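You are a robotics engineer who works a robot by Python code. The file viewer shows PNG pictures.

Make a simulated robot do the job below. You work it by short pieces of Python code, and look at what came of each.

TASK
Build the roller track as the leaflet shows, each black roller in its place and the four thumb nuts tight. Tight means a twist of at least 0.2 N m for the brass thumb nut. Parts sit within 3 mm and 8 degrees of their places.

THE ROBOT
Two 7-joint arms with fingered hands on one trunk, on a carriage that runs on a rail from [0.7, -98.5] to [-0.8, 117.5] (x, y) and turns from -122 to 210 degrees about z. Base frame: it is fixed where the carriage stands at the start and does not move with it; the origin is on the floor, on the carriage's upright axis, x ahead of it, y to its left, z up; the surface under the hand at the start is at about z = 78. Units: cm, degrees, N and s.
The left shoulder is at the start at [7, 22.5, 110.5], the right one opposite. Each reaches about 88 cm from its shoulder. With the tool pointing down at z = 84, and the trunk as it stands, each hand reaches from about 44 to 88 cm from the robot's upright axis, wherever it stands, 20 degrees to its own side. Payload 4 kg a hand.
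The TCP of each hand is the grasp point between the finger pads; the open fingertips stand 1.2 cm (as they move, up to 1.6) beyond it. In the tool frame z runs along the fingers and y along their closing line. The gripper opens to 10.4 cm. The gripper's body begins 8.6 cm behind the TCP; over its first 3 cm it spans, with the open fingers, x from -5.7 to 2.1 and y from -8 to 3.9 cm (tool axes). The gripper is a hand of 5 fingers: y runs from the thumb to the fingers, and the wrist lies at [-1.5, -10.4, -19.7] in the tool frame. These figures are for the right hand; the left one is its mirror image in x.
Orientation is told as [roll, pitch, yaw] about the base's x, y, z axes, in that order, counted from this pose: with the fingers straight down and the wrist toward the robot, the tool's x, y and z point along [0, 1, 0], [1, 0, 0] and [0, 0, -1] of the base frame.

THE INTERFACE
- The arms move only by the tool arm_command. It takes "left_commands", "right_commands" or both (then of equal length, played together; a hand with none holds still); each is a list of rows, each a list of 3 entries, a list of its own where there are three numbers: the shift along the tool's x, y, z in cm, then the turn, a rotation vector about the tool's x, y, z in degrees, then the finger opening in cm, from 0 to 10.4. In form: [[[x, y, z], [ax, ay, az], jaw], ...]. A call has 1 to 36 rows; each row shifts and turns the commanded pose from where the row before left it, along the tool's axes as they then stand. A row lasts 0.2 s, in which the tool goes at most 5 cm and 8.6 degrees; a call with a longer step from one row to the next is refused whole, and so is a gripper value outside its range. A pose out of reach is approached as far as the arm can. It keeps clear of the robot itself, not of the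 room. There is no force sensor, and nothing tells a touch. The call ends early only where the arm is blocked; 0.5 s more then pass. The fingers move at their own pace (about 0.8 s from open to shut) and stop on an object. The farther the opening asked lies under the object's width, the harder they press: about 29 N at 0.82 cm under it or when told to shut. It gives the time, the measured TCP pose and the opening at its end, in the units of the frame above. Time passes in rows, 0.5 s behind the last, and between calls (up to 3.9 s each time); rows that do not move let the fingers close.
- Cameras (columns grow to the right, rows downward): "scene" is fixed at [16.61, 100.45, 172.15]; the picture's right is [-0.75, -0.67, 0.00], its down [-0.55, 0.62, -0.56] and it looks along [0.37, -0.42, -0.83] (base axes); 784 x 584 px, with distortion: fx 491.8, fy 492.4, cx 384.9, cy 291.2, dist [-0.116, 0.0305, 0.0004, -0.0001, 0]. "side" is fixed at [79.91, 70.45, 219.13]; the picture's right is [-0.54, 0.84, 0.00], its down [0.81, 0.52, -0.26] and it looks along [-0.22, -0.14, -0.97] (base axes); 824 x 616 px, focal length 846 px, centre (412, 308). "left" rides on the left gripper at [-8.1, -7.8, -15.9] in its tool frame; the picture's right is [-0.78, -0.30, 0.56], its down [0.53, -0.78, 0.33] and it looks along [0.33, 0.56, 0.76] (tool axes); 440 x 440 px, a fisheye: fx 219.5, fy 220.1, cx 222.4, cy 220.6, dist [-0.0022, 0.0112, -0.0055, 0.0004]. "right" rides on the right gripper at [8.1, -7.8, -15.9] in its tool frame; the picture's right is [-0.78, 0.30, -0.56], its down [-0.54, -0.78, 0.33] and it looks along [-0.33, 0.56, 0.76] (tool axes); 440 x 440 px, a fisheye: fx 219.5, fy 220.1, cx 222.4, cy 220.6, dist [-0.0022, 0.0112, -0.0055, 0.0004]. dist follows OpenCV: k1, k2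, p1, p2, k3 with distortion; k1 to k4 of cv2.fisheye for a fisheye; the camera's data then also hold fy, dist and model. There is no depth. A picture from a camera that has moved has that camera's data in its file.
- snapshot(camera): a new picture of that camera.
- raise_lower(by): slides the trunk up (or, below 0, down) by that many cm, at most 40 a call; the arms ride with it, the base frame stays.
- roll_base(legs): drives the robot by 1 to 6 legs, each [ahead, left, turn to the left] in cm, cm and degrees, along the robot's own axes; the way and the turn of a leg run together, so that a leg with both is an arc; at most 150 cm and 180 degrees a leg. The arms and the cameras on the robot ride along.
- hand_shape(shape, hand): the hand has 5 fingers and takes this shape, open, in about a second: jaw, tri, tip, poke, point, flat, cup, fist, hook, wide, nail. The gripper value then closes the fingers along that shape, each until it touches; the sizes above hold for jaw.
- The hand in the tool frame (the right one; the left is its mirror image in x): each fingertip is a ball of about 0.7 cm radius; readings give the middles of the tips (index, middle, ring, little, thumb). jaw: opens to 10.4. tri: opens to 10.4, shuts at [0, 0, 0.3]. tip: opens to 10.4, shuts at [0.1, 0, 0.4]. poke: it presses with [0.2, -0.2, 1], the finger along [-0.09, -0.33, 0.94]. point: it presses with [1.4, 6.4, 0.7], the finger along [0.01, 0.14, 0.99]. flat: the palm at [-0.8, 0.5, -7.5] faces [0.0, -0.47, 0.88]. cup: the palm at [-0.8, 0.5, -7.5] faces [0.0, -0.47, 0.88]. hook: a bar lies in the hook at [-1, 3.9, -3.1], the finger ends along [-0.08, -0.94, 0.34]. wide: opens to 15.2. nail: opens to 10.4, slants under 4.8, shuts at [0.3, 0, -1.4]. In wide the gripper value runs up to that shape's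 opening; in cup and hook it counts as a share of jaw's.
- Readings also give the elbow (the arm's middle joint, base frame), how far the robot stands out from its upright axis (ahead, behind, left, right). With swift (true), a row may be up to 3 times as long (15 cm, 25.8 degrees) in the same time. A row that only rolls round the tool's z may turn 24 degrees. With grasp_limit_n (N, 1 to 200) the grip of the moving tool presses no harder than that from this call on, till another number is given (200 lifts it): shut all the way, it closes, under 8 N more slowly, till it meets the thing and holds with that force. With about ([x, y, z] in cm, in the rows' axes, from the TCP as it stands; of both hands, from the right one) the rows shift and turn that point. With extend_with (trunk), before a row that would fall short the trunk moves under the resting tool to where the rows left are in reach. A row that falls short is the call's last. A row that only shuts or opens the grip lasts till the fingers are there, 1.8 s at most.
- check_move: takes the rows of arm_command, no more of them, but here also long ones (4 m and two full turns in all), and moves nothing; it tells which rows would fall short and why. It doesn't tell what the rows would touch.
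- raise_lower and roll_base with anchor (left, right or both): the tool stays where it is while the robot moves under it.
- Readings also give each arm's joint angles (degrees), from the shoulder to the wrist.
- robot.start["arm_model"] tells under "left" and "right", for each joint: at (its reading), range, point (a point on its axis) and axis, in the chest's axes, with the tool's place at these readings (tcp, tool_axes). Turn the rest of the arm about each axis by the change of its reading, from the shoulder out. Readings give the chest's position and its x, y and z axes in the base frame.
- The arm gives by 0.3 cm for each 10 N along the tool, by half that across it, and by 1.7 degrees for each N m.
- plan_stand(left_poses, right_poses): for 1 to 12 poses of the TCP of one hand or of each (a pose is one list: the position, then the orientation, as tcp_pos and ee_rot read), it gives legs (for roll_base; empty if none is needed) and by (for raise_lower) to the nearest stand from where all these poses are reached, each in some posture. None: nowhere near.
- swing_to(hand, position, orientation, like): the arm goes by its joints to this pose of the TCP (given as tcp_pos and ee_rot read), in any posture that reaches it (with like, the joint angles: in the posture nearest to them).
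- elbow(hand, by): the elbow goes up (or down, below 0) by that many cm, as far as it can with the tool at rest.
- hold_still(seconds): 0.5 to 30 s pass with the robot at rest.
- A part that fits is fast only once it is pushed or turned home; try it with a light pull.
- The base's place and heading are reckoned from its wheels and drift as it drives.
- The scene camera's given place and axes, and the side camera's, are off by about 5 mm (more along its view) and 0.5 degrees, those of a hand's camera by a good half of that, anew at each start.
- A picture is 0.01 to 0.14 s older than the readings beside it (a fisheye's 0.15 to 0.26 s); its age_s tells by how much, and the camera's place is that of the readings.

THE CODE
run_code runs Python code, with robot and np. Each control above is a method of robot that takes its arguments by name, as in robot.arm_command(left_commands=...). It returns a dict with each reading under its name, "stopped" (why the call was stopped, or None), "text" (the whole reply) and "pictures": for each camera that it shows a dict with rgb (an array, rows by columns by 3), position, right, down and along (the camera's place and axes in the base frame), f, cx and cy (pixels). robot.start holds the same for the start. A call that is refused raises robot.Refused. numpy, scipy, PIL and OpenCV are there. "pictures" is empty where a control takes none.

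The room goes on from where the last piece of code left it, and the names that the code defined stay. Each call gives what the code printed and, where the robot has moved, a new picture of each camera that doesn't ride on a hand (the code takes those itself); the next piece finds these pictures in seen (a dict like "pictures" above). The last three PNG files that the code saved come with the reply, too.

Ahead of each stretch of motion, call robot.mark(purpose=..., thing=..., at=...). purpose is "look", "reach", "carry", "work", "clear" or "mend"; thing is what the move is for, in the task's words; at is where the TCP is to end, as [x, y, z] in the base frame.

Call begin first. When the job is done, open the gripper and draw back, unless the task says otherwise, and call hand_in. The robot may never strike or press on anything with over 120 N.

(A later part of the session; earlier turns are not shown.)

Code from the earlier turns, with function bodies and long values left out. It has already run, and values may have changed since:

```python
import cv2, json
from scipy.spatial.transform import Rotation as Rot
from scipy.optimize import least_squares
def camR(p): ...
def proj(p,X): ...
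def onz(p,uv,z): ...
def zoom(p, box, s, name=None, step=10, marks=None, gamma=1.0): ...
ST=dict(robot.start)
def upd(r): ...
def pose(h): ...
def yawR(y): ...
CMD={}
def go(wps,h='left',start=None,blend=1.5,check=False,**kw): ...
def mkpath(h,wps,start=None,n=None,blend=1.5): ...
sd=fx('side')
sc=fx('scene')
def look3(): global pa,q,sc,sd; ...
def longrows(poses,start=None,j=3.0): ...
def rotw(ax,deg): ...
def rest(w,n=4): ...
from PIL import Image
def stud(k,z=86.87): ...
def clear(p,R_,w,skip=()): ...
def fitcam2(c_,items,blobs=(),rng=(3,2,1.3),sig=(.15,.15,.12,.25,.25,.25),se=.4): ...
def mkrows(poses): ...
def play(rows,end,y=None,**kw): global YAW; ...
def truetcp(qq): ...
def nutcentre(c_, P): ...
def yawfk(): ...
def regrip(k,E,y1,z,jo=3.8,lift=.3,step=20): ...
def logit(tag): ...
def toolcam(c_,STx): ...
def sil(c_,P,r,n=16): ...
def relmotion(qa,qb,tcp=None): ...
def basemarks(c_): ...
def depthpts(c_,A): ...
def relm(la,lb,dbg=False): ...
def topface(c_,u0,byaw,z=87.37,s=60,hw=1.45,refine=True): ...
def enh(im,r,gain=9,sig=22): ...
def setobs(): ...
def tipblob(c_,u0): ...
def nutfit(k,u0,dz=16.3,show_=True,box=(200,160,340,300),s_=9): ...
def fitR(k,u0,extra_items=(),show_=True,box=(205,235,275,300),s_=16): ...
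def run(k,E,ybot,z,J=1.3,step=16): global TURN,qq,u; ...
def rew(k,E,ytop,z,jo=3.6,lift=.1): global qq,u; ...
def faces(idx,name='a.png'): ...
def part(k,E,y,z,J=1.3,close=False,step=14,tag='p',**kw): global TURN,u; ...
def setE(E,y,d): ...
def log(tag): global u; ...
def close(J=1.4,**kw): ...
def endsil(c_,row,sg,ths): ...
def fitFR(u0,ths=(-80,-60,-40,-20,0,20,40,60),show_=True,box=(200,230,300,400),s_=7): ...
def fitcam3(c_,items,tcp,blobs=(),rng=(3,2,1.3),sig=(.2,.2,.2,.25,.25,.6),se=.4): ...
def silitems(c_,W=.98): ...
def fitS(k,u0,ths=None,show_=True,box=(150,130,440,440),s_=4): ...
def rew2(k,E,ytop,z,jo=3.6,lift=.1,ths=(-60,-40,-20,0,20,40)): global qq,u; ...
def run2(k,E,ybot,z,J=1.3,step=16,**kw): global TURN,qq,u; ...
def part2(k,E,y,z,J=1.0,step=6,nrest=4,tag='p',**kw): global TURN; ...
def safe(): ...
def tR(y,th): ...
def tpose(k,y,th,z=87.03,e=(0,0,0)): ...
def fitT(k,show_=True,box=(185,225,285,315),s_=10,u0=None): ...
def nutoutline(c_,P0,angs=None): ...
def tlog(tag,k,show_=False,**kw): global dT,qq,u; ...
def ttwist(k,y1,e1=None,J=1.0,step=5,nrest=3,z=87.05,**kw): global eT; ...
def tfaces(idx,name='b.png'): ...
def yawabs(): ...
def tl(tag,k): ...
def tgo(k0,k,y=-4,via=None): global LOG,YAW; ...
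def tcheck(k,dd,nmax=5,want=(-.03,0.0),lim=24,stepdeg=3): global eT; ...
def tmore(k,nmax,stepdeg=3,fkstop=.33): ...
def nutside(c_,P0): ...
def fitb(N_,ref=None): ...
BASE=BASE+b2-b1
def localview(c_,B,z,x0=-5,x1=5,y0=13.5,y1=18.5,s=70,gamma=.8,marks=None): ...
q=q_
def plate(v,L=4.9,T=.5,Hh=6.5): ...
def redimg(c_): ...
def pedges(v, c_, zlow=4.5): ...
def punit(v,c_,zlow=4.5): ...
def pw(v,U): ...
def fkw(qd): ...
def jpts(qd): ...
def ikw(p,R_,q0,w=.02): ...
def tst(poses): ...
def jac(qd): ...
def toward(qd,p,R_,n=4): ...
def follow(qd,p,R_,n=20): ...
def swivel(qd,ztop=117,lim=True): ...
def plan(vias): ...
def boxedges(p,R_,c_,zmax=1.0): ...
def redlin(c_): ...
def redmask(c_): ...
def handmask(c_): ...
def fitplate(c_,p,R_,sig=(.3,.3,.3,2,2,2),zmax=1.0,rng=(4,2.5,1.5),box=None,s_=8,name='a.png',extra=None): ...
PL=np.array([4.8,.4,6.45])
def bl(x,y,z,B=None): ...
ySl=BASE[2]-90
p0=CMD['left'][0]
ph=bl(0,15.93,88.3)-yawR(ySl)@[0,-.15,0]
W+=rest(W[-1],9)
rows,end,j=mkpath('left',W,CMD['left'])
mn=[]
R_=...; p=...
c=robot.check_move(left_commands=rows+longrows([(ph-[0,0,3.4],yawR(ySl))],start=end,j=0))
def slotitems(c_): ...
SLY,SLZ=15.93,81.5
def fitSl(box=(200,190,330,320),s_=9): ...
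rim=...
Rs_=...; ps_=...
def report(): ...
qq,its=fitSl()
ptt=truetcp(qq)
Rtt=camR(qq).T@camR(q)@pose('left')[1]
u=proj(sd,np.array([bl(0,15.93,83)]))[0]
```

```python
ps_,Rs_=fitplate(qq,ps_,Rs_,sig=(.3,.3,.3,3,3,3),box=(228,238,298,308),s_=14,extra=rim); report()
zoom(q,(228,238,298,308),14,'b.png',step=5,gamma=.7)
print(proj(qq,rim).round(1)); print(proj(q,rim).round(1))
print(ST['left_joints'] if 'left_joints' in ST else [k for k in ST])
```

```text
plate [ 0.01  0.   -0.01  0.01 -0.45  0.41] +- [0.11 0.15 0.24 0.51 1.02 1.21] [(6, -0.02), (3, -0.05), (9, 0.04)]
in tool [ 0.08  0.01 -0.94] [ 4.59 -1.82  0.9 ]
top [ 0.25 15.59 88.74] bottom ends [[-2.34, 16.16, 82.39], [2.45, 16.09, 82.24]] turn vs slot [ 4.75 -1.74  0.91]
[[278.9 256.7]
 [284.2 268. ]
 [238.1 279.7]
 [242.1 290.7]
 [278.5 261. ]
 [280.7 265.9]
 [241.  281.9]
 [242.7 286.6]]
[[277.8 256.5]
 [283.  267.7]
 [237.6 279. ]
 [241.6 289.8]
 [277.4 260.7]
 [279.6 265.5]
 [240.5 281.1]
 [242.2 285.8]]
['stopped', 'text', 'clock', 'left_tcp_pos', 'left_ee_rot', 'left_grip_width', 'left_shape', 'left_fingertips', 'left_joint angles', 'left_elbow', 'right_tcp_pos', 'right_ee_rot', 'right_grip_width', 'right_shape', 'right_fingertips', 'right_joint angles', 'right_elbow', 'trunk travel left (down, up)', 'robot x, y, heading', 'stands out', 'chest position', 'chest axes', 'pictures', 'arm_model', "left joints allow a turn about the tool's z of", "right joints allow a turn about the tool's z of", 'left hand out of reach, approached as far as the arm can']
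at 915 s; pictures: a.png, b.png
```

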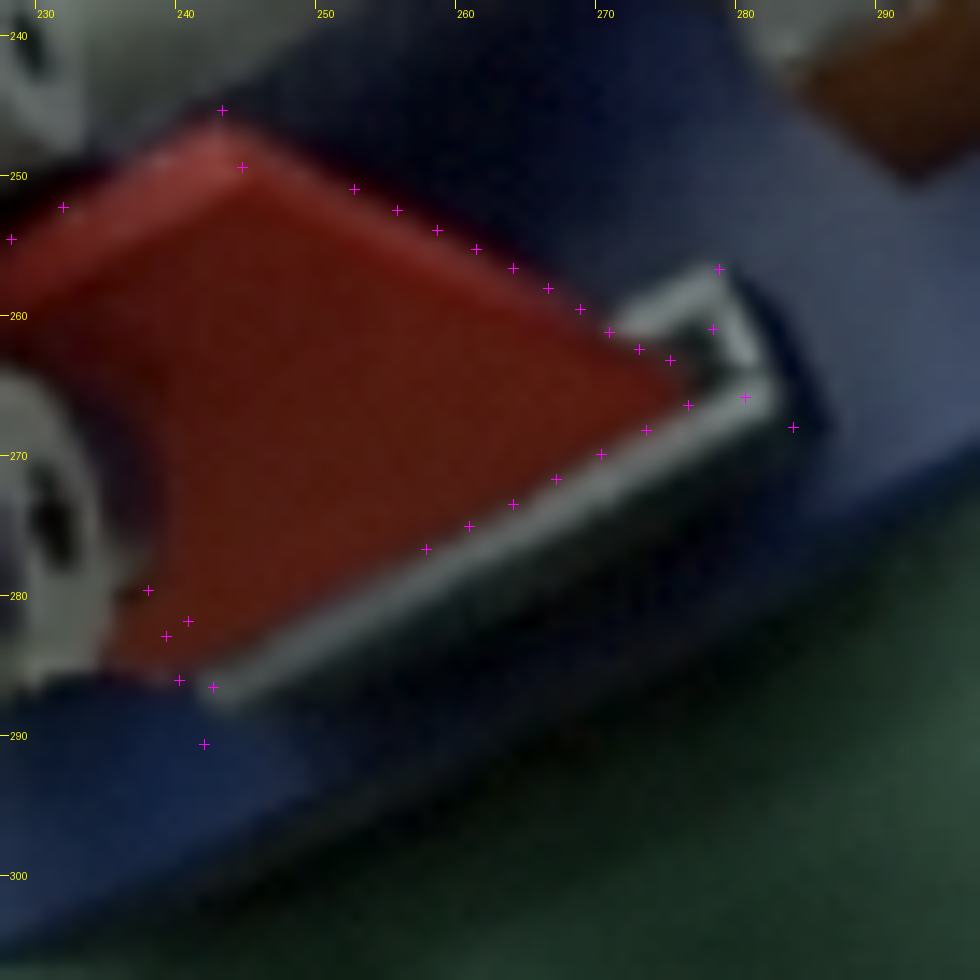

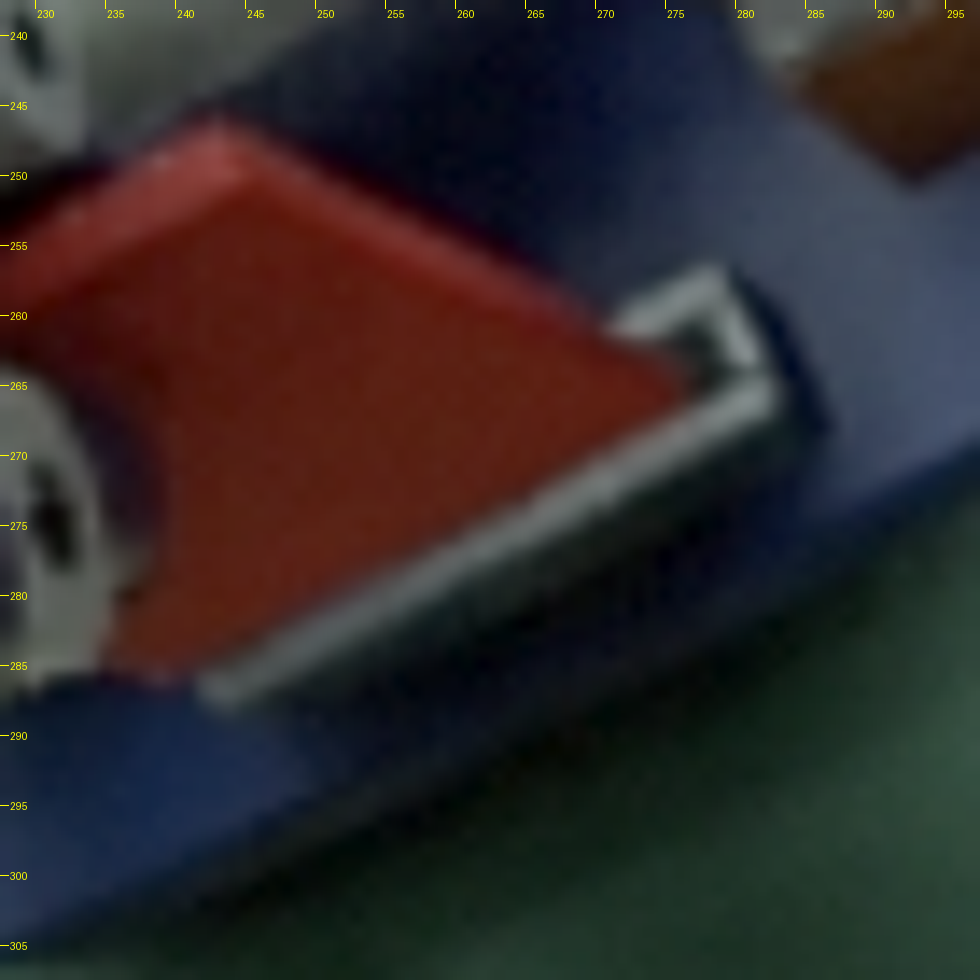

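```python
Rb_=rotw([0,0,1],BASE[2]); loc=lambda P:(np.array(P)-[BASE[0],BASE[1],0])@Rb_
for cam in (qq,q):
    for nm,u in [('out in-near',(278.6,256.0)),('out out-near',(283.2,266.7)),('out out-far',(243.3,288.7)),('in in-near',(277.3,259.7)),('in out-near',(279.6,264.4)),('in out-far',(241.5,285.5)),('base corner',(323,256.5)),('base corner2',(224.5,304))]:
        z=81.5 if 'base' not in nm else 79.95
        print(nm,loc(np.array(onz(cam,u,z)).ravel()).round(2))
    print()
print(ST['left_joint angles'],ST["left joints allow a turn about the tool's z of"])
```

```text
out in-near [-2.81 15.12 81.5 ]
out out-near [-2.76 16.46 81.5 ]
out out-far [ 2.57 16.5  81.5 ]
in in-near [-2.5  15.42 81.5 ]
in out-near [-2.51 16.03 81.5 ]
in out-far [ 2.65 16.05 81.5 ]
base corner [-6.98 17.34 79.95]
base corner2 [ 6.53 16.75 79.95]

out in-near [-2.91 15.2  81.5 ]
out out-near [-2.87 16.57 81.5 ]
out out-far [ 2.54 16.63 81.5 ]
in in-near [-2.59 15.51 81.5 ]
in out-near [-2.61 16.13 81.5 ]
in out-far [ 2.62 16.17 81.5 ]
base corner [-7.15 17.45 79.95]
base corner2 [ 6.53 16.9  79.95]

[81.7, 55.0, -102.8, 85.1, 123.4, -50.6, -69.0] [130.0, -30.0]
at 915 s; pictures: none, as the robot has not moved
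```

```python
Rgoal=yawR(ySl)
dR=Rot.from_matrix(Rgoal@Rs_.T).as_rotvec()
# about y and z the fit is loose: take only 3/4 of those
dv=Rgoal.T@dR; dv*=np.array([1,.8,.6]); dRm=Rot.from_rotvec(Rgoal@dv).as_matrix(); print(np.degrees(dv))
bot=ps_+Rs_@[0,0,PL[2]]
botn=bl(-0.04,15.77,81.5+.4)
pt_new=botn+dRm@(ptt-bot); Rt_new=dRm@Rtt
dp=Rtt.T@(pt_new-ptt); dRt=Rtt.T@Rt_new
p0,R0_=CMD['left']; p1=p0+R0_@dp; R1=R0_@dRt
print(dp.round(2),p1.round(2),clear(pt_new,Rt_new,0.4,skip=('stop',)),clear(pt_new+[0,0,-2.1],Rt_new,0.4,skip=('stop',)))
poses=[]
for f in (.2,.5,.8,1,1,1,1,1):
    poses.append((p0+(p1-p0)*f,R0_@Rot.from_rotvec(Rot.from_matrix(dRt).as_rotvec()*f).as_matrix(),0))
rows,end=mkrows(poses)
rows2,_=mkrows(poses+[(p1+[0,0,-1.5],R1,0),(p1+[0,0,-3.2],R1,0)])
c=robot.check_move(left_commands=rows2); print(c['text'])
if c['text'].startswith('every row'):
    robot.mark(purpose='carry',thing='red end stop',at=[float(v) for v in p1+[0,0,-2]])
    play(rows,end)
    look3(); qq,its=fitSl()
    Pin=Rtt.T@(ps_-ptt); Rin=Rtt.T@Rs_
    ptt=truetcp(qq); Rtt=camR(qq).T@camR(q)@pose('left')[1]
    ps_,Rs_=fitplate(qq,ptt+Rtt@Pin,Rtt@Rin,sig=(.1,.1,.1,1,1,1),box=(228,238,298,308),s_=14,extra=rim); report()
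    zoom(q,(228,238,298,308),14,'b.png',step=5,gamma=.7)
    print(ST['left_joint angles'])
```

```text
[-4.75  1.39 -0.55]
[-0.23 -0.1   0.39] [58.66 43.08 87.91] [('FL', 2.12), ('NL', 2.17)] [('FL', 1.77), ('NL', 1.88)]
every row is in reach
left fingertips at the last pose, as now bent (base frame): [[58.2, 42.6, 84.2], [59.5, 42.5, 84.2], [61.1, 43.8, 91.1], [62.3, 43.9, 91.6], [59.0, 44.0, 84.2]]
t 916.3 yaw -96.36733932624512 err tool [-0.07 -0.08  0.1 ] rot [0.16 0.06 0.06] w 0.0 tips [[-1.15, 0.56], [1.04, 0.65], [0.16, -0.83]]
cam [-0.02 -0.19 -0.11  0.03 -0.   -0.4 ] [(6, 0.11), (6, 0.08), (13, 0.29), (7, 0.28)] []
tcp [58.67 43.05 87.7 ] [58.66 43.08 87.91]
plate [-0.04  0.15  0.01  4.29  0.48 -0.14] +- [0.05 0.06 0.1  0.29 0.7  0.52] [(11, -0.01), (5, -0.05), (8, 0.01), (1, 0.95)]
in tool [ 0.03  0.15 -0.92] [ 8.87 -1.3   0.85]
top [-0.21 15.77 88.63] bottom ends [[-2.6, 16.28, 82.2], [2.2, 16.23, 82.2]] turn vs slot [4.31 0.02 0.58]
[78.2, 57.6, -99.9, 85.8, 127.2, -48.5, -74.5]
at 916 s; pictures: scene, side, a.png, b.png
```

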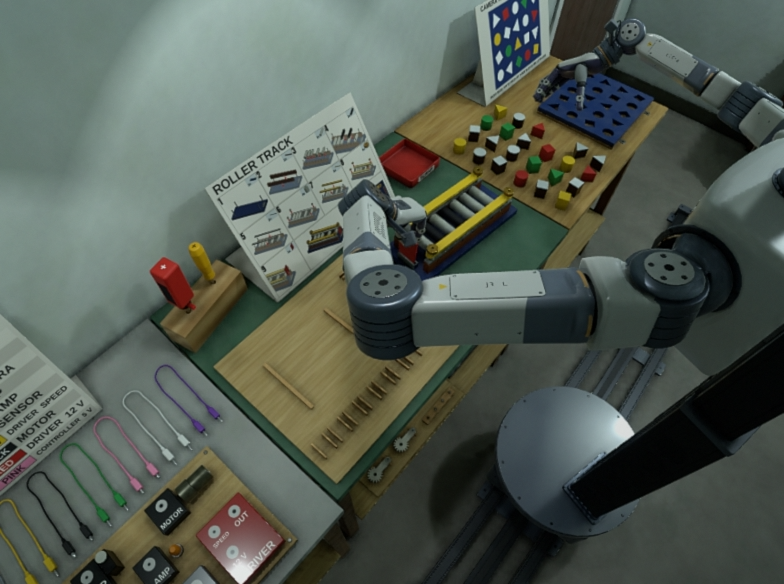

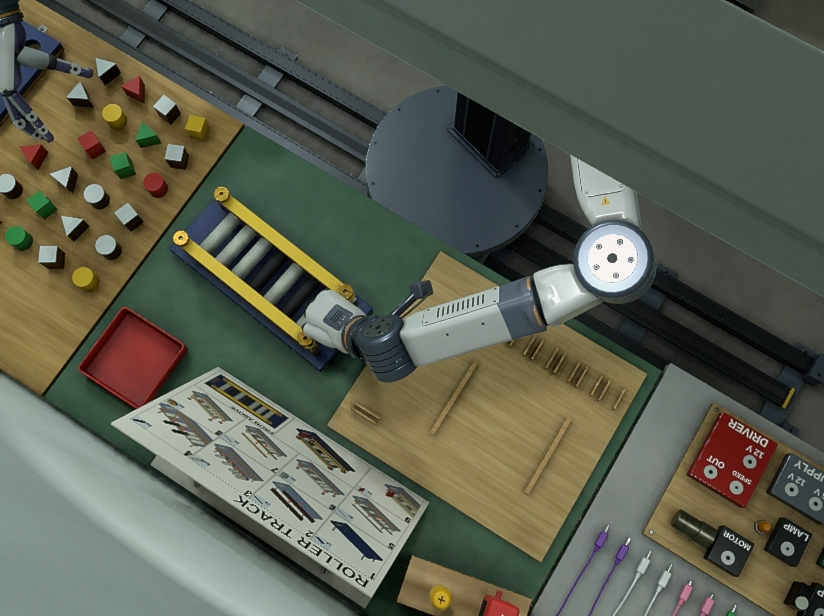

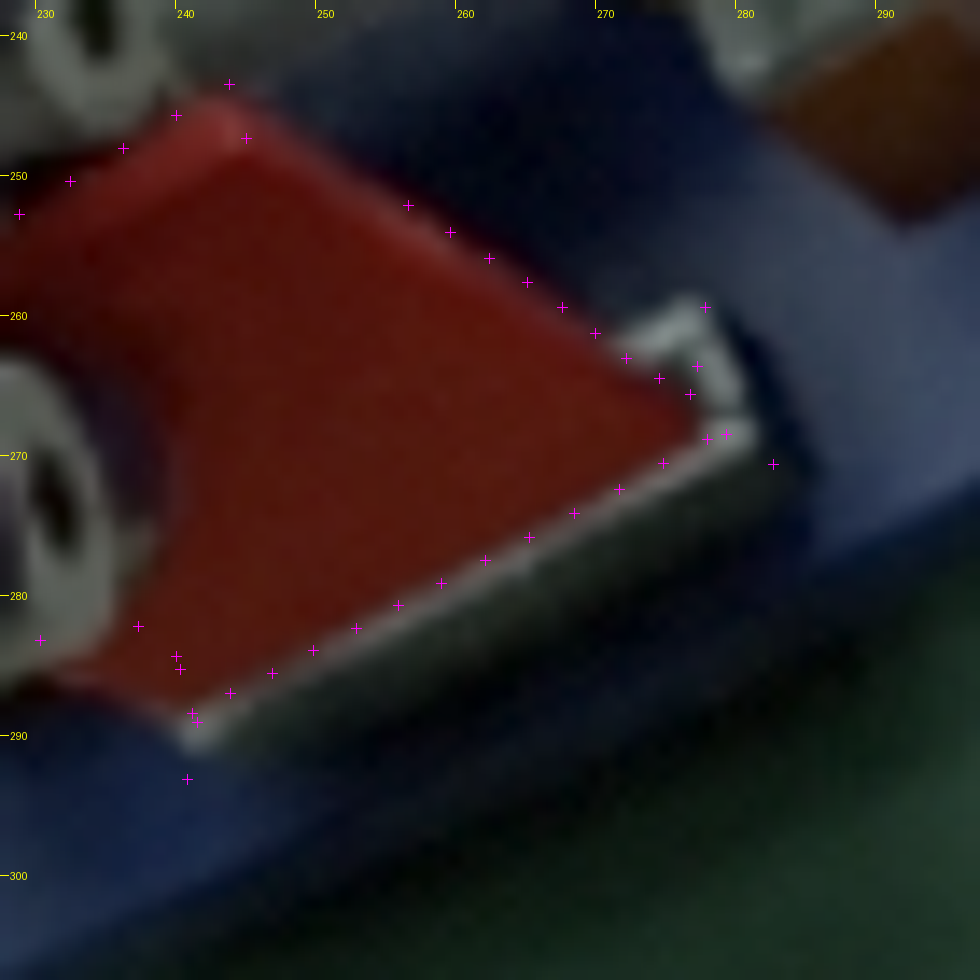

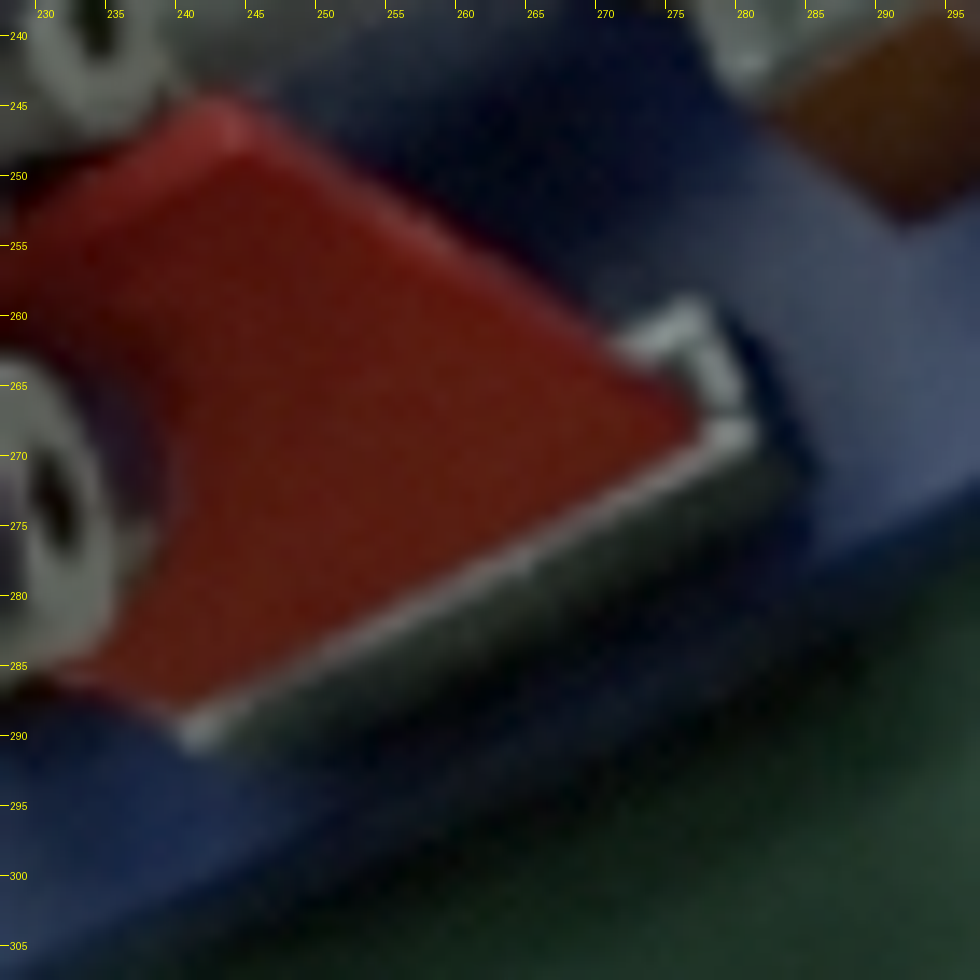

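```python
print(np.array(ST['left_fingertips']).round(2), ST['left_grip_width'], ST['left_tcp_pos'], ST['left_ee_rot'])
print(ST['text'][:1500])
zoom(q,(170,150,350,330),5,'a.png',step=10,gamma=.75)
u=proj(sc,np.array([bl(0,15.93,83)]))[0]; print(u)
Cn=np.array([[a*PL[0]/2,b*PL[1]/2,z] for a in (-1,1) for b in (-1,1) for z in (0,PL[2])])
zoom(sc,(int(u[0])-30,int(u[1])-35,int(u[0])+30,int(u[1])+25),15,'b.png',step=10,gamma=.7,marks=np.vstack([proj(sc,ps_+Cn@Rs_.T),proj(sc,rim)]))
```

```text
[[-1.15  0.56  0.47]
 [ 1.04  0.65  0.5 ]
 [ 2.47 -0.39 -6.51]
 [ 3.68 -0.68 -7.04]
 [ 0.16 -0.83  0.25]] 0.0 [58.6, 43.15, 87.8] [1.3, -4.6, -95.8]
clock: 916.3
left_tcp_pos: [58.6, 43.15, 87.8]
left_ee_rot: [1.3, -4.6, -95.8]
left_grip_width: 0.0
left_shape: tri
left_fingertips: [[-1.15, 0.56, 0.47], [1.04, 0.65, 0.5], [2.47, -0.39, -6.51], [3.68, -0.68, -7.04], [0.16, -0.83, 0.25]]
left_joint angles: [78.2, 57.6, -99.9, 85.8, 127.2, -48.5, -74.5]
left_elbow: [37.92, 74.49, 118.08]
right_tcp_pos: [54.09, -9.84, 99.18]
right_ee_rot: [44.9, 12.0, -0.1]
right_grip_width: 10.38
right_shape: jaw
right_fingertips: [[0.63, 5.78, 0.37], [-1.06, 5.91, 0.29], [-2.82, 5.85, 0.03], [-4.31, 5.83, -1.96], [-0.01, -5.83, 0.2]]
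right_joint angles: [60.9, 49.0, -52.6, 65.2, -72.5, 69.2, -171.8]
right_elbow: [14.7, -19.56, 111.94]
left joints allow a turn about the tool's z of: [130.0, -30.0]
trunk travel left (down, up): [-71.5, 22.5]
robot x, y, heading: [-0.28, 32.88, -14.8]
stands out: [72.0, 40.4, 106.0, 151.4]
chest position: [-0.35, 33.1, 122.31]
chest axes: [[0.9661, -0.2583, 0.0], [0.2583, 0.9661, 0.0], [0.0, 0.0, 1.0]]
[407.35 252.77]
at 916 s; pictures: a.png, b.png
```

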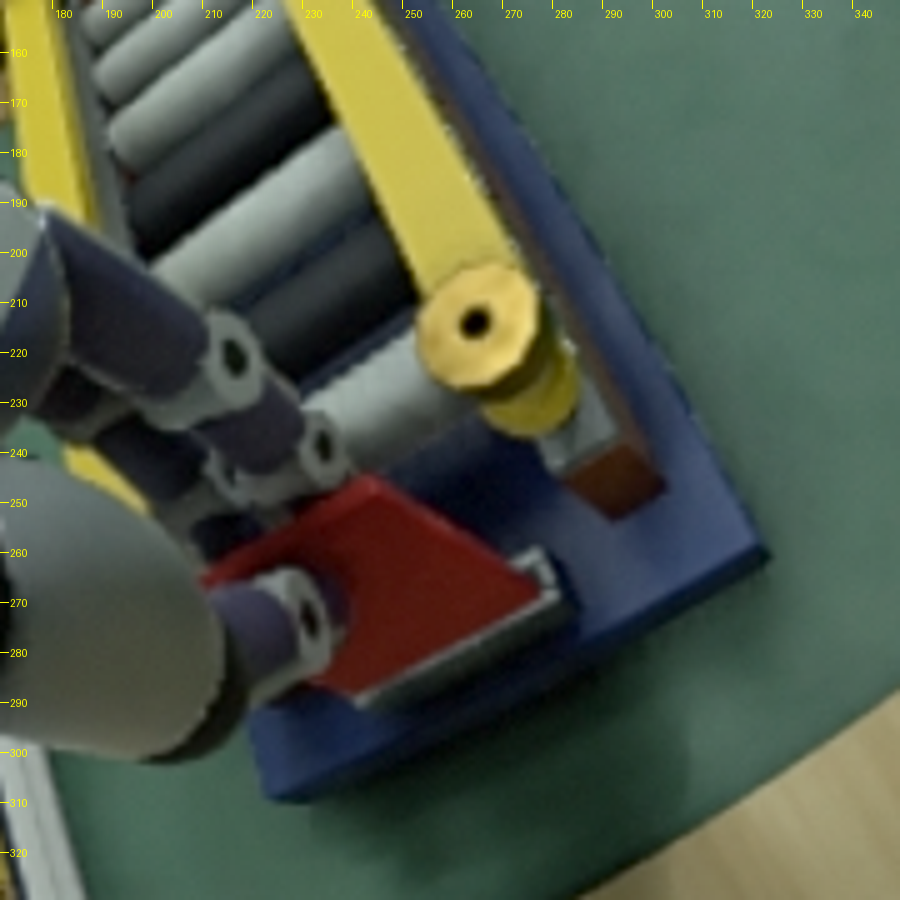

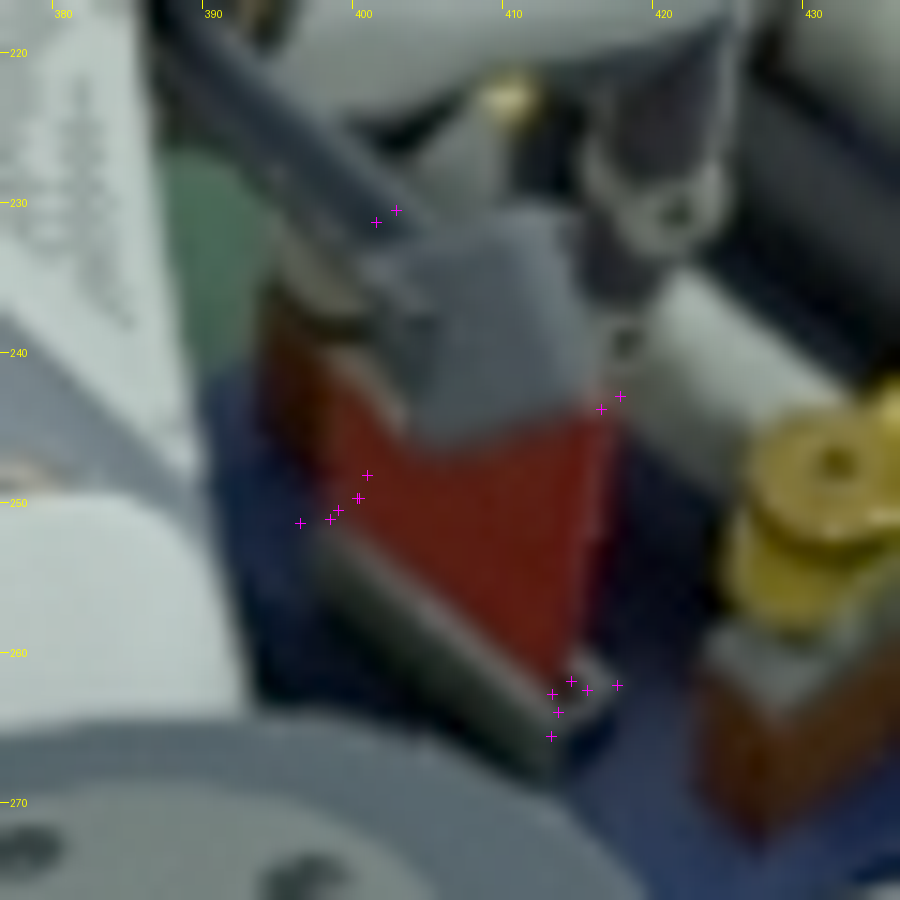

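```python
for nm,u in [('out in-near',(277.2,258.4)),('out out-near',(281.7,269.3)),('out out-far',(241.8,291.6)),('in in-near',(275.9,262.3))]:
    print(nm,loc(np.array(onz(qq,u,81.5)).ravel()).round(2))
print([ (j['range']) for j in robot.start['arm_model']['left']['joints']] if 'joints' in robot.start['arm_model']['left'] else robot.start['arm_model']['left'])
# profile across the outboard wall
im=q['rgb'].astype(np.float32)
for t in (.2,.5,.8):
    P=np.array([bl(-2+4*t,y,81.5) for y in np.arange(15.6,17.5,.1)]); U=proj(qq,P).astype(np.float32)
    v=cv2.remap(im,U[None,:,0],U[None,:,1],cv2.INTER_CUBIC)[0]; print(v[:,1].round().astype(int).tolist())
print(np.arange(15.6,17.5,.1).round(1).tolist())
```

```text
out in-near [-2.78 15.06 81.5 ]
out out-near [-2.75 16.45 81.5 ]
out out-far [ 2.62 16.53 81.5 ]
in in-near [-2.47 15.39 81.5 ]
{'at': [2.28, 73.3, 44.74, 115.48, 81.2, -103.69, 13.66], 'range': [[-66.0, 170.0], [-23.0, 147.0], [-147.0, 147.0], [2.0, 144.0], [-164.0, 164.0], [-115.0, 115.0], [-172.0, 172.0]], 'point': [[7.0, 15.5, 0.0], [7.0, 22.5, 0.0], [7.11, 32.27, -2.93], [8.75, 55.47, -8.36], [15.62, 55.02, -0.52], [28.93, 50.03, 15.96], [32.24, 50.03, 11.57]], 'axis': [[0.0, -1.0, 0.0], [0.9992, 0.0, 0.0399], [-0.0115, -0.9578, 0.2871], [0.7305, -0.2041, -0.6517], [-0.6115, 0.2294, -0.7573], [-0.1888, -0.9717, -0.1419], [-0.6019, 0.0003, 0.7986]], 'slides': [False, False, False, False, False, False, False], 'tcp': [39.38, 48.53, -3.76], 'tool_axes': [[0.0002, 1.0, -0.0002], [1.0, -0.0002, 0.0001], [0.0001, -0.0002, -1.0]]}
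[10, 10, 11, 11, 10, 20, 40, 47, 34, 20, 17, 16, 12, 6, 3, 2, 2, 1, 3, 5]
[11, 11, 12, 13, 12, 22, 44, 53, 39, 25, 24, 22, 15, 10, 4, 1, 1, 3, 4, 3]
[11, 10, 9, 9, 12, 27, 44, 44, 28, 16, 15, 12, 9, 7, 3, 2, 2, 3, 5, 5]
[15.6, 15.7, 15.8, 15.9, 16.0, 16.1, 16.2, 16.3, 16.4, 16.5, 16.6, 16.7, 16.8, 16.9, 17.0, 17.1, 17.2, 17.3, 17.4, 17.5]
at 916 s; pictures: none, as the robot has not moved
```

```python
def toplate(botn,w=(1,.8,.6),fr=(.2,.5,.8,1,1,1,1,1)):
    Rgoal=yawR(ySl); dv=Rgoal.T@Rot.from_matrix(Rgoal@Rs_.T).as_rotvec(); dv*=np.array(w); dRm=Rot.from_rotvec(Rgoal@dv).as_matrix()
    bot=ps_+Rs_@[0,0,PL[2]]; pt_new=botn+dRm@(ptt-bot); Rt_new=dRm@Rtt
    dp=Rtt.T@(pt_new-ptt); dRt=Rtt.T@Rt_new; p0,Ra=CMD['left']; p1=p0+Ra@dp
    print(np.degrees(dv).round(2),dp.round(2),p1.round(2),clear(pt_new,Rt_new,0.4,skip=('stop',)),clear(pt_new+[0,0,-2.1],Rt_new,0.4,skip=('stop',)))
    return [(p0+(p1-p0)*f,Ra@Rot.from_rotvec(Rot.from_matrix(dRt).as_rotvec()*f).as_matrix(),0) for f in fr]
def relook(sig=(.1,.1,.1,2,1.5,1),box=(228,238,298,308)):
    global qq,its,ptt,Rtt,ps_,Rs_
    Pin=Rtt.T@(ps_-ptt); Rin=Rtt.T@Rs_
    look3(); qq,its=fitSl()
    ptt=truetcp(qq); Rtt=camR(qq).T@camR(q)@pose('left')[1]
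    ps_,Rs_=fitplate(qq,ptt+Rtt@Pin,Rtt@Rin,sig=sig,box=box,s_=14,extra=rim); report()
    zoom(q,box,14,'b.png',step=5,gamma=.7)
    u=proj(sc,np.array([bl(0,15.93,83)]))[0]
    zoom(sc,(int(u[0])-30,int(u[1])-35,int(u[0])+30,int(u[1])+25),15,'c.png',step=10,gamma=.7)
    print(ST['left_joint angles'],ST['left_fingertips'],ST['left_tcp_pos'])
    im=q['rgb'].astype(np.float32)
    for t in (.2,.5,.8):
        P=np.array([bl(-2+4*t,y,81.5) for y in np.arange(15.4,17.,.1)]); U=proj(qq,P).astype(np.float32)
        v=cv2.remap(im,U[None,:,0],U[None,:,1],cv2.INTER_CUBIC)[0]; print(v[:,1].round().astype(int).tolist())
    print(np.arange(15.4,17.,.1).round(1).tolist())
poses=toplate(bl(-0.15,15.76,82.0))
rows,end=mkrows(poses); p1,R1=end
rows2,_=mkrows(poses+[(p1+[0,0,-1.5],R1,0),(p1+[0,0,-3.2],R1,0)])
c=robot.check_move(left_commands=rows2); print(c['text'])
if c['text'].startswith('every row'):
    play(rows,end); relook()
```

```text
[-4.31 -0.01 -0.35] [0.05 0.07 0.19] [58.71 42.99 87.73] [('NL', 2.12), ('FL', 2.23)] [('NL', 1.79), ('FL', 2.02)]
every row is in reach
left fingertips at the last pose, as now bent (base frame): [[57.6, 42.5, 84.1], [59.7, 42.3, 84.0], [61.2, 44.2, 90.8], [62.5, 44.4, 91.3], [58.9, 43.8, 84.0]]
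t 918.4 yaw -96.36733932624512 err tool [ 0.14 -0.05  0.05] rot [-0.06 -0.26  0.06] w 0.0 tips [[-0.34, 0.45], [0.82, 0.3], [-0.32, -0.87]]
cam [-0.08  0.06 -0.2   0.02 -0.03 -0.17] [(6, 0.08), (6, 0.1), (11, 0.33), (3, 1.07)] []
tcp [58.85 43.12 87.44] [58.71 42.99 87.73]
plate [-0.13  0.19 -0.   -0.73  0.6  -3.73] +- [0.06 0.08 0.1  0.56 0.56 1.15] [(2, -0.39), (3, -0.01), (11, 0.04), (1, 0.0)]
in tool [-0.1   0.34 -0.9 ] [ 8.17 -0.42 -2.83]
top [-0.17 15.74 88.38] bottom ends [[-2.45, 15.48, 81.89], [2.34, 15.8, 81.97]] turn vs slot [-0.94  0.97 -3.72]
[77.4, 58.4, -100.0, 84.7, 134.3, -47.8, -80.8] [[-0.34, 0.45, 0.42], [0.82, 0.3, 0.33], [2.47, -0.39, -6.51], [3.68, -0.68, -7.04], [-0.32, -0.87, 0.3]] [58.86, 43.01, 87.67]
[29, 30, 31, 27, 23, 22, 23, 22, 19, 17, 16, 18, 21, 17, 12, 10]
[24, 43, 52, 35, 20, 15, 18, 19, 18, 14, 10, 8, 10, 12, 12, 13]
[8, 8, 9, 11, 11, 9, 6, 6, 7, 11, 18, 22, 21, 19, 20, 19]
[15.4, 15.5, 15.6, 15.7, 15.8, 15.9, 16.0, 16.1, 16.2, 16.3, 16.4, 16.5, 16.6, 16.7, 16.8, 16.9]
at 918 s; pictures: scene, side, a.png, b.png, c.png
```

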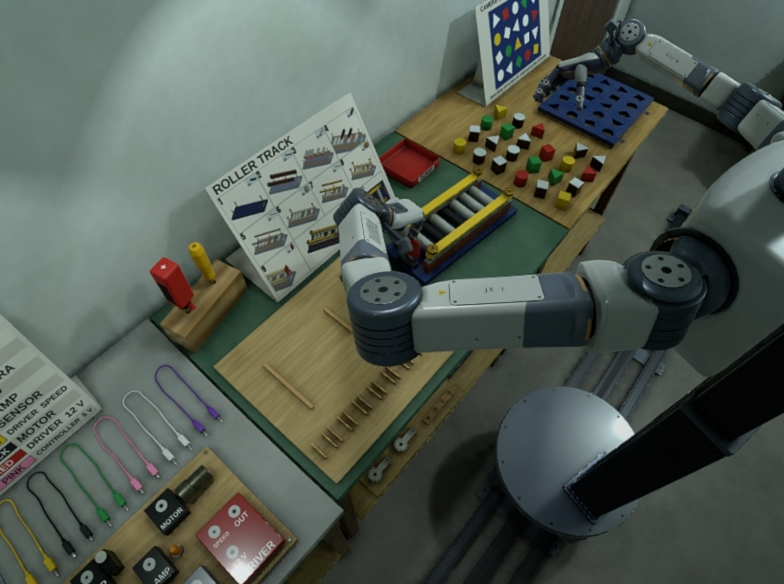

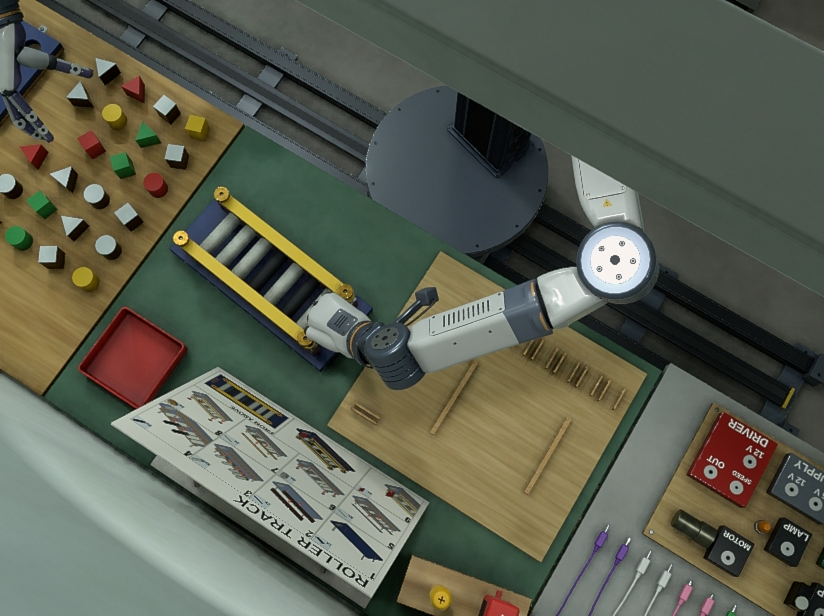

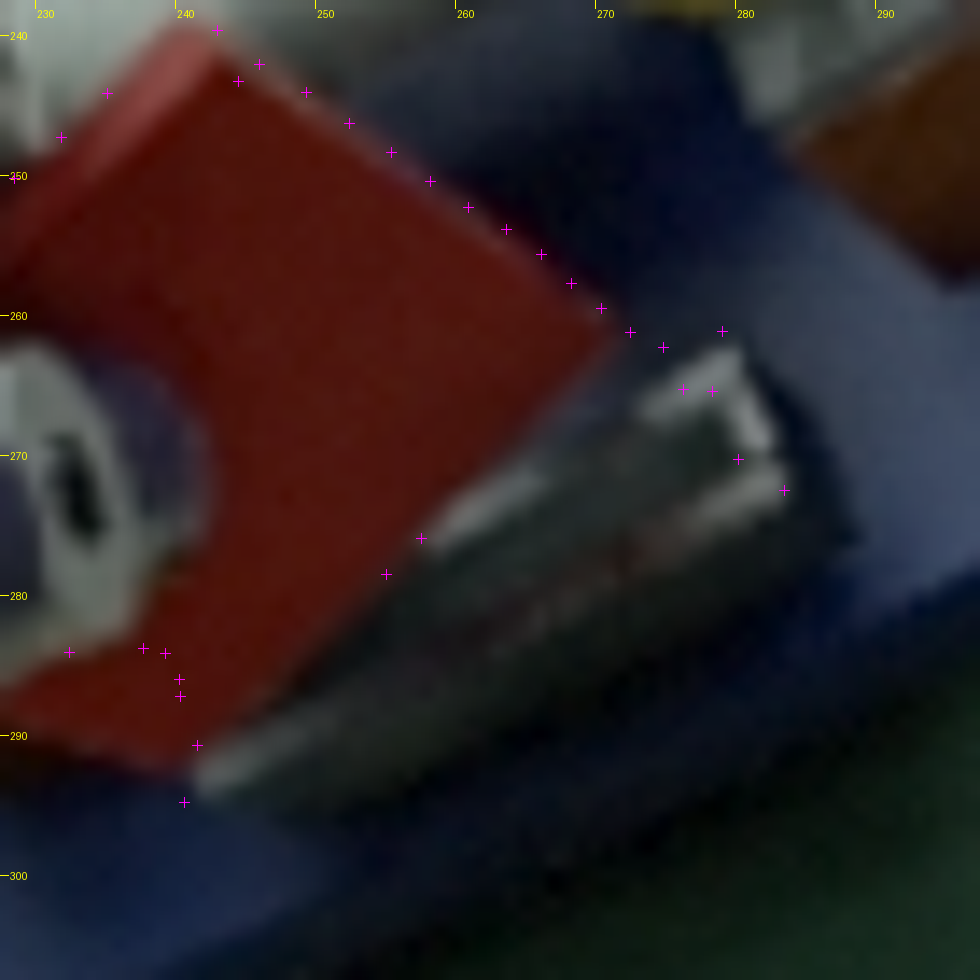

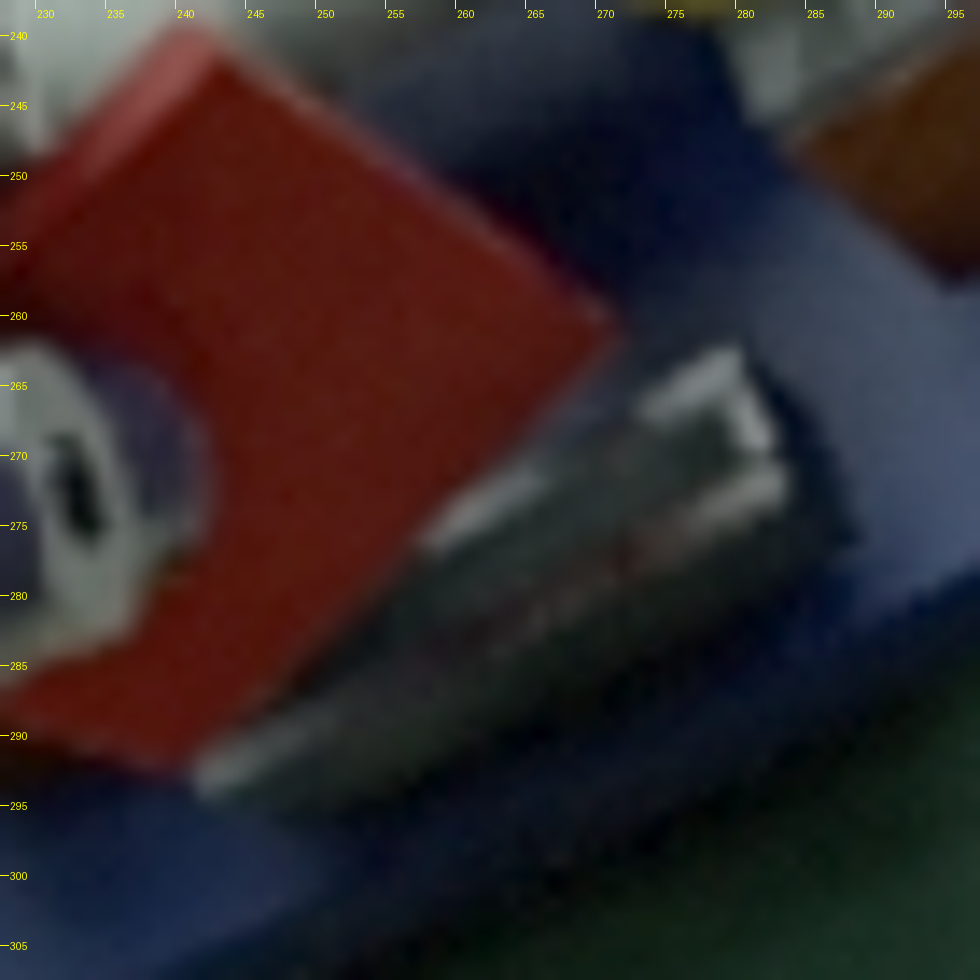

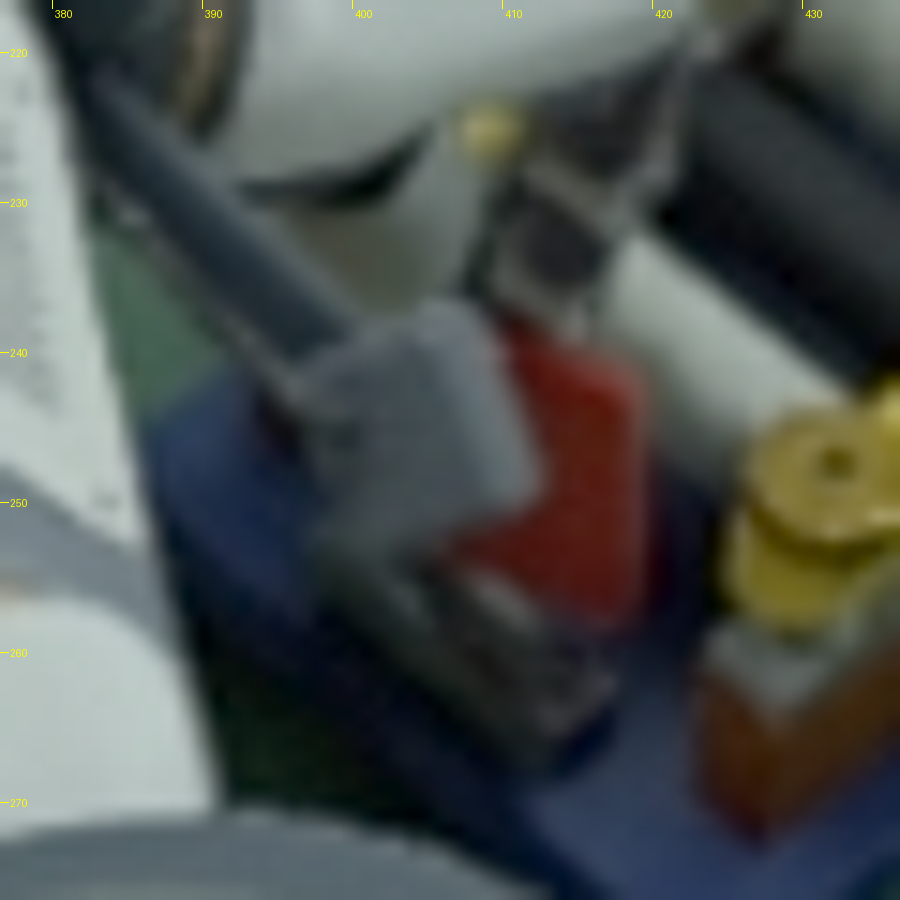

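```python
Cn=np.array([[a*PL[0]/2,b*PL[1]/2,z] for a in (-1,1) for b in (-1,1) for z in (0,PL[2])])
# corners by hand: near-top-outboard, near-bottom-outboard, far-bottom-outboard
obsC=[(np.array([-PL[0]/2,-PL[1]/2,0]),(243.3,241.8)),(np.array([-PL[0]/2,-PL[1]/2,PL[2]]),(272,261.5)),(np.array([PL[0]/2,-PL[1]/2,PL[2]]),(239.5,293)),(np.array([-PL[0]/2,PL[1]/2,0]),(240.5,238))]
def res(v):
    p1=ptt+Rtt@v[:3]; R1=Rtt@Rot.from_rotvec(np.radians(v[3:])).as_matrix()
    return np.concatenate([(proj(qq,(p1+R1@U)[None])[0]-u)/.7 for U,u in obsC]+[(v-[0,-.1,-.92,5,0,0])/[.4,.2,.25,8,8,20]])
s=least_squares(res,[0,0,-.92,5,0,-10]); print(s.x.round(2),s.fun.round(1))
ps_=ptt+Rtt@s.x[:3]; Rs_=Rtt@Rot.from_rotvec(np.radians(s.x[3:])).as_matrix()
ps_,Rs_=fitplate(qq,ps_,Rs_,sig=(.2,.2,.2,3,3,3),box=(198,222,298,322),s_=10,extra=rim); report()
u=proj(sc,np.array([bl(0,15.93,83)]))[0]
zoom(sc,(int(u[0])-30,int(u[1])-35,int(u[0])+30,int(u[1])+25),15,'b.png',step=10,gamma=.7,marks=np.vstack([proj(sc,ps_+Cn@Rs_.T),proj(sc,rim)]))
zoom(q,(150,150,350,330),5,'c.png',step=10,gamma=.75)
```

```text
[ -0.14  -0.08  -1.12   4.25   2.86 -17.86] [-0.1 -0.6 -0.8  0.8  0.8 -0.7  0.2  0.6 -0.3  0.1 -0.8 -0.1  0.4 -0.9]
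plate [-0.01  0.06  0.05  0.22 -1.33  1.4 ] +- [0.03 0.13 0.18 0.44 0.4  0.94] [(7, -0.01), (5, 0.01), (11, 0.01), (1, 0.86)]
in tool [-0.13 -0.03 -1.06] [  4.29   1.45 -16.52]
top [-0.21 16.14 88.48] bottom ends [[-2.21, 14.9, 82.01], [2.36, 16.34, 82.1]] turn vs slot [ -4.95   1.77 -17.47]
at 918 s; pictures: a.png, b.png, c.png
```

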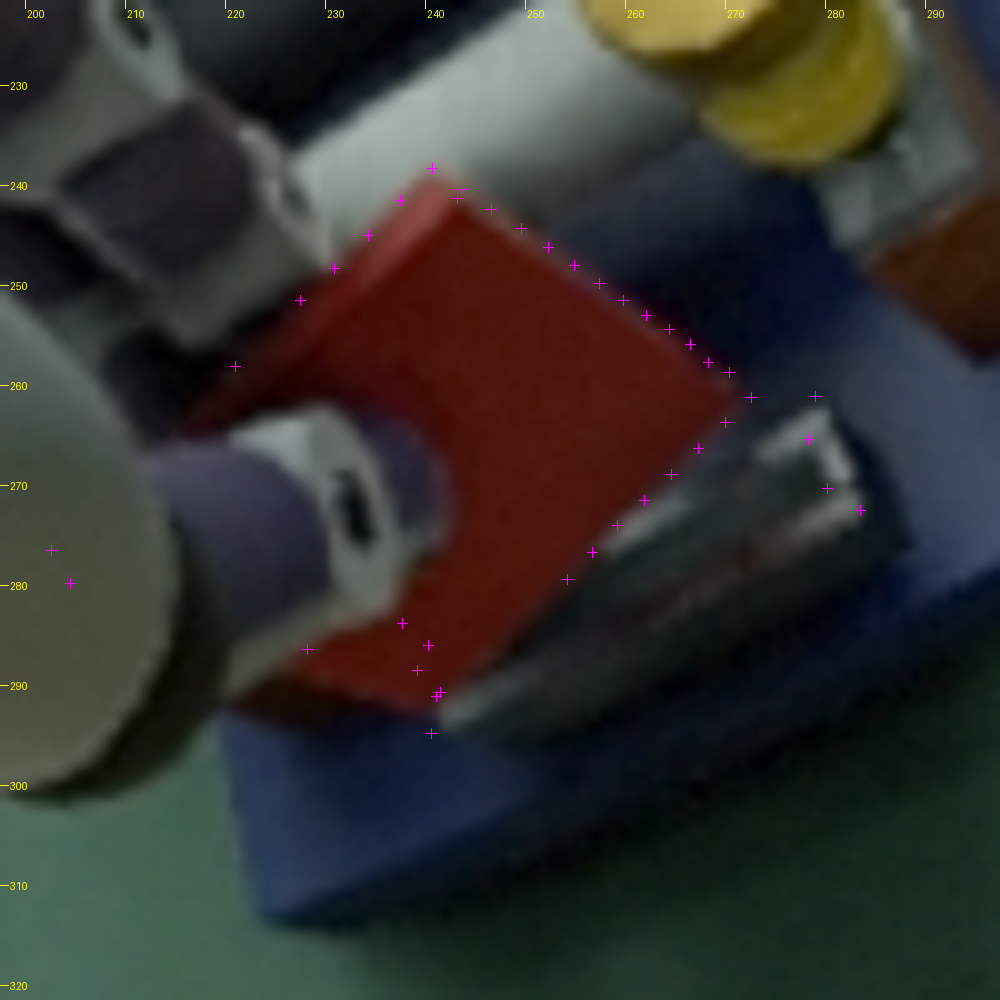

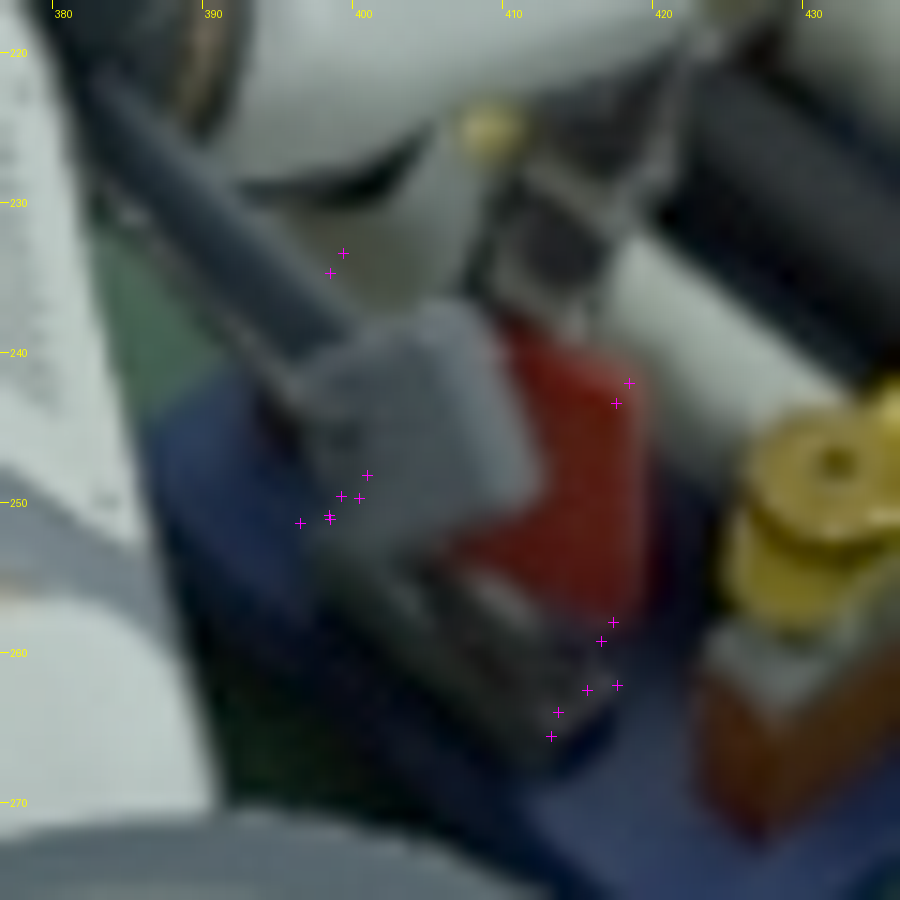

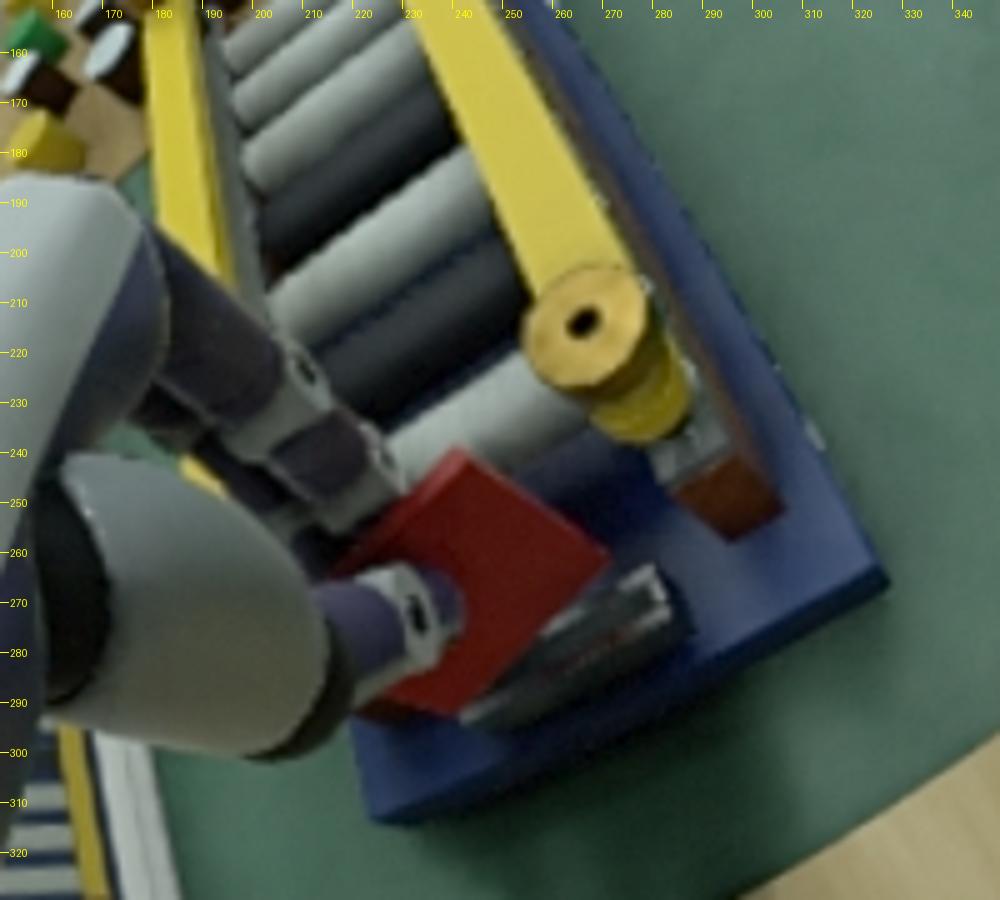

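```python
for i in range(3):
    upd(robot.hold_still(seconds=0.5)); print(ST['clock'],ST['left_grip_width'],np.array(ST['left_fingertips'])[[0,1,4]].tolist())
look3(); zoom(q,(150,150,350,330),5,'c.png',step=10,gamma=.75)
```

```text
918.9 0.0 [[-1.01, 0.46, 0.46], [0.79, 0.44, 0.34], [-0.32, -0.87, 0.3]]
919.4 0.0 [[-1.0, 0.33, 0.41], [0.58, 0.41, 0.33], [-0.29, -0.97, 0.31]]
919.9 0.0 [[-1.0, 0.33, 0.41], [0.61, 0.51, 0.41], [-0.29, -0.97, 0.31]]
at 920 s; pictures: scene, side, c.png
```

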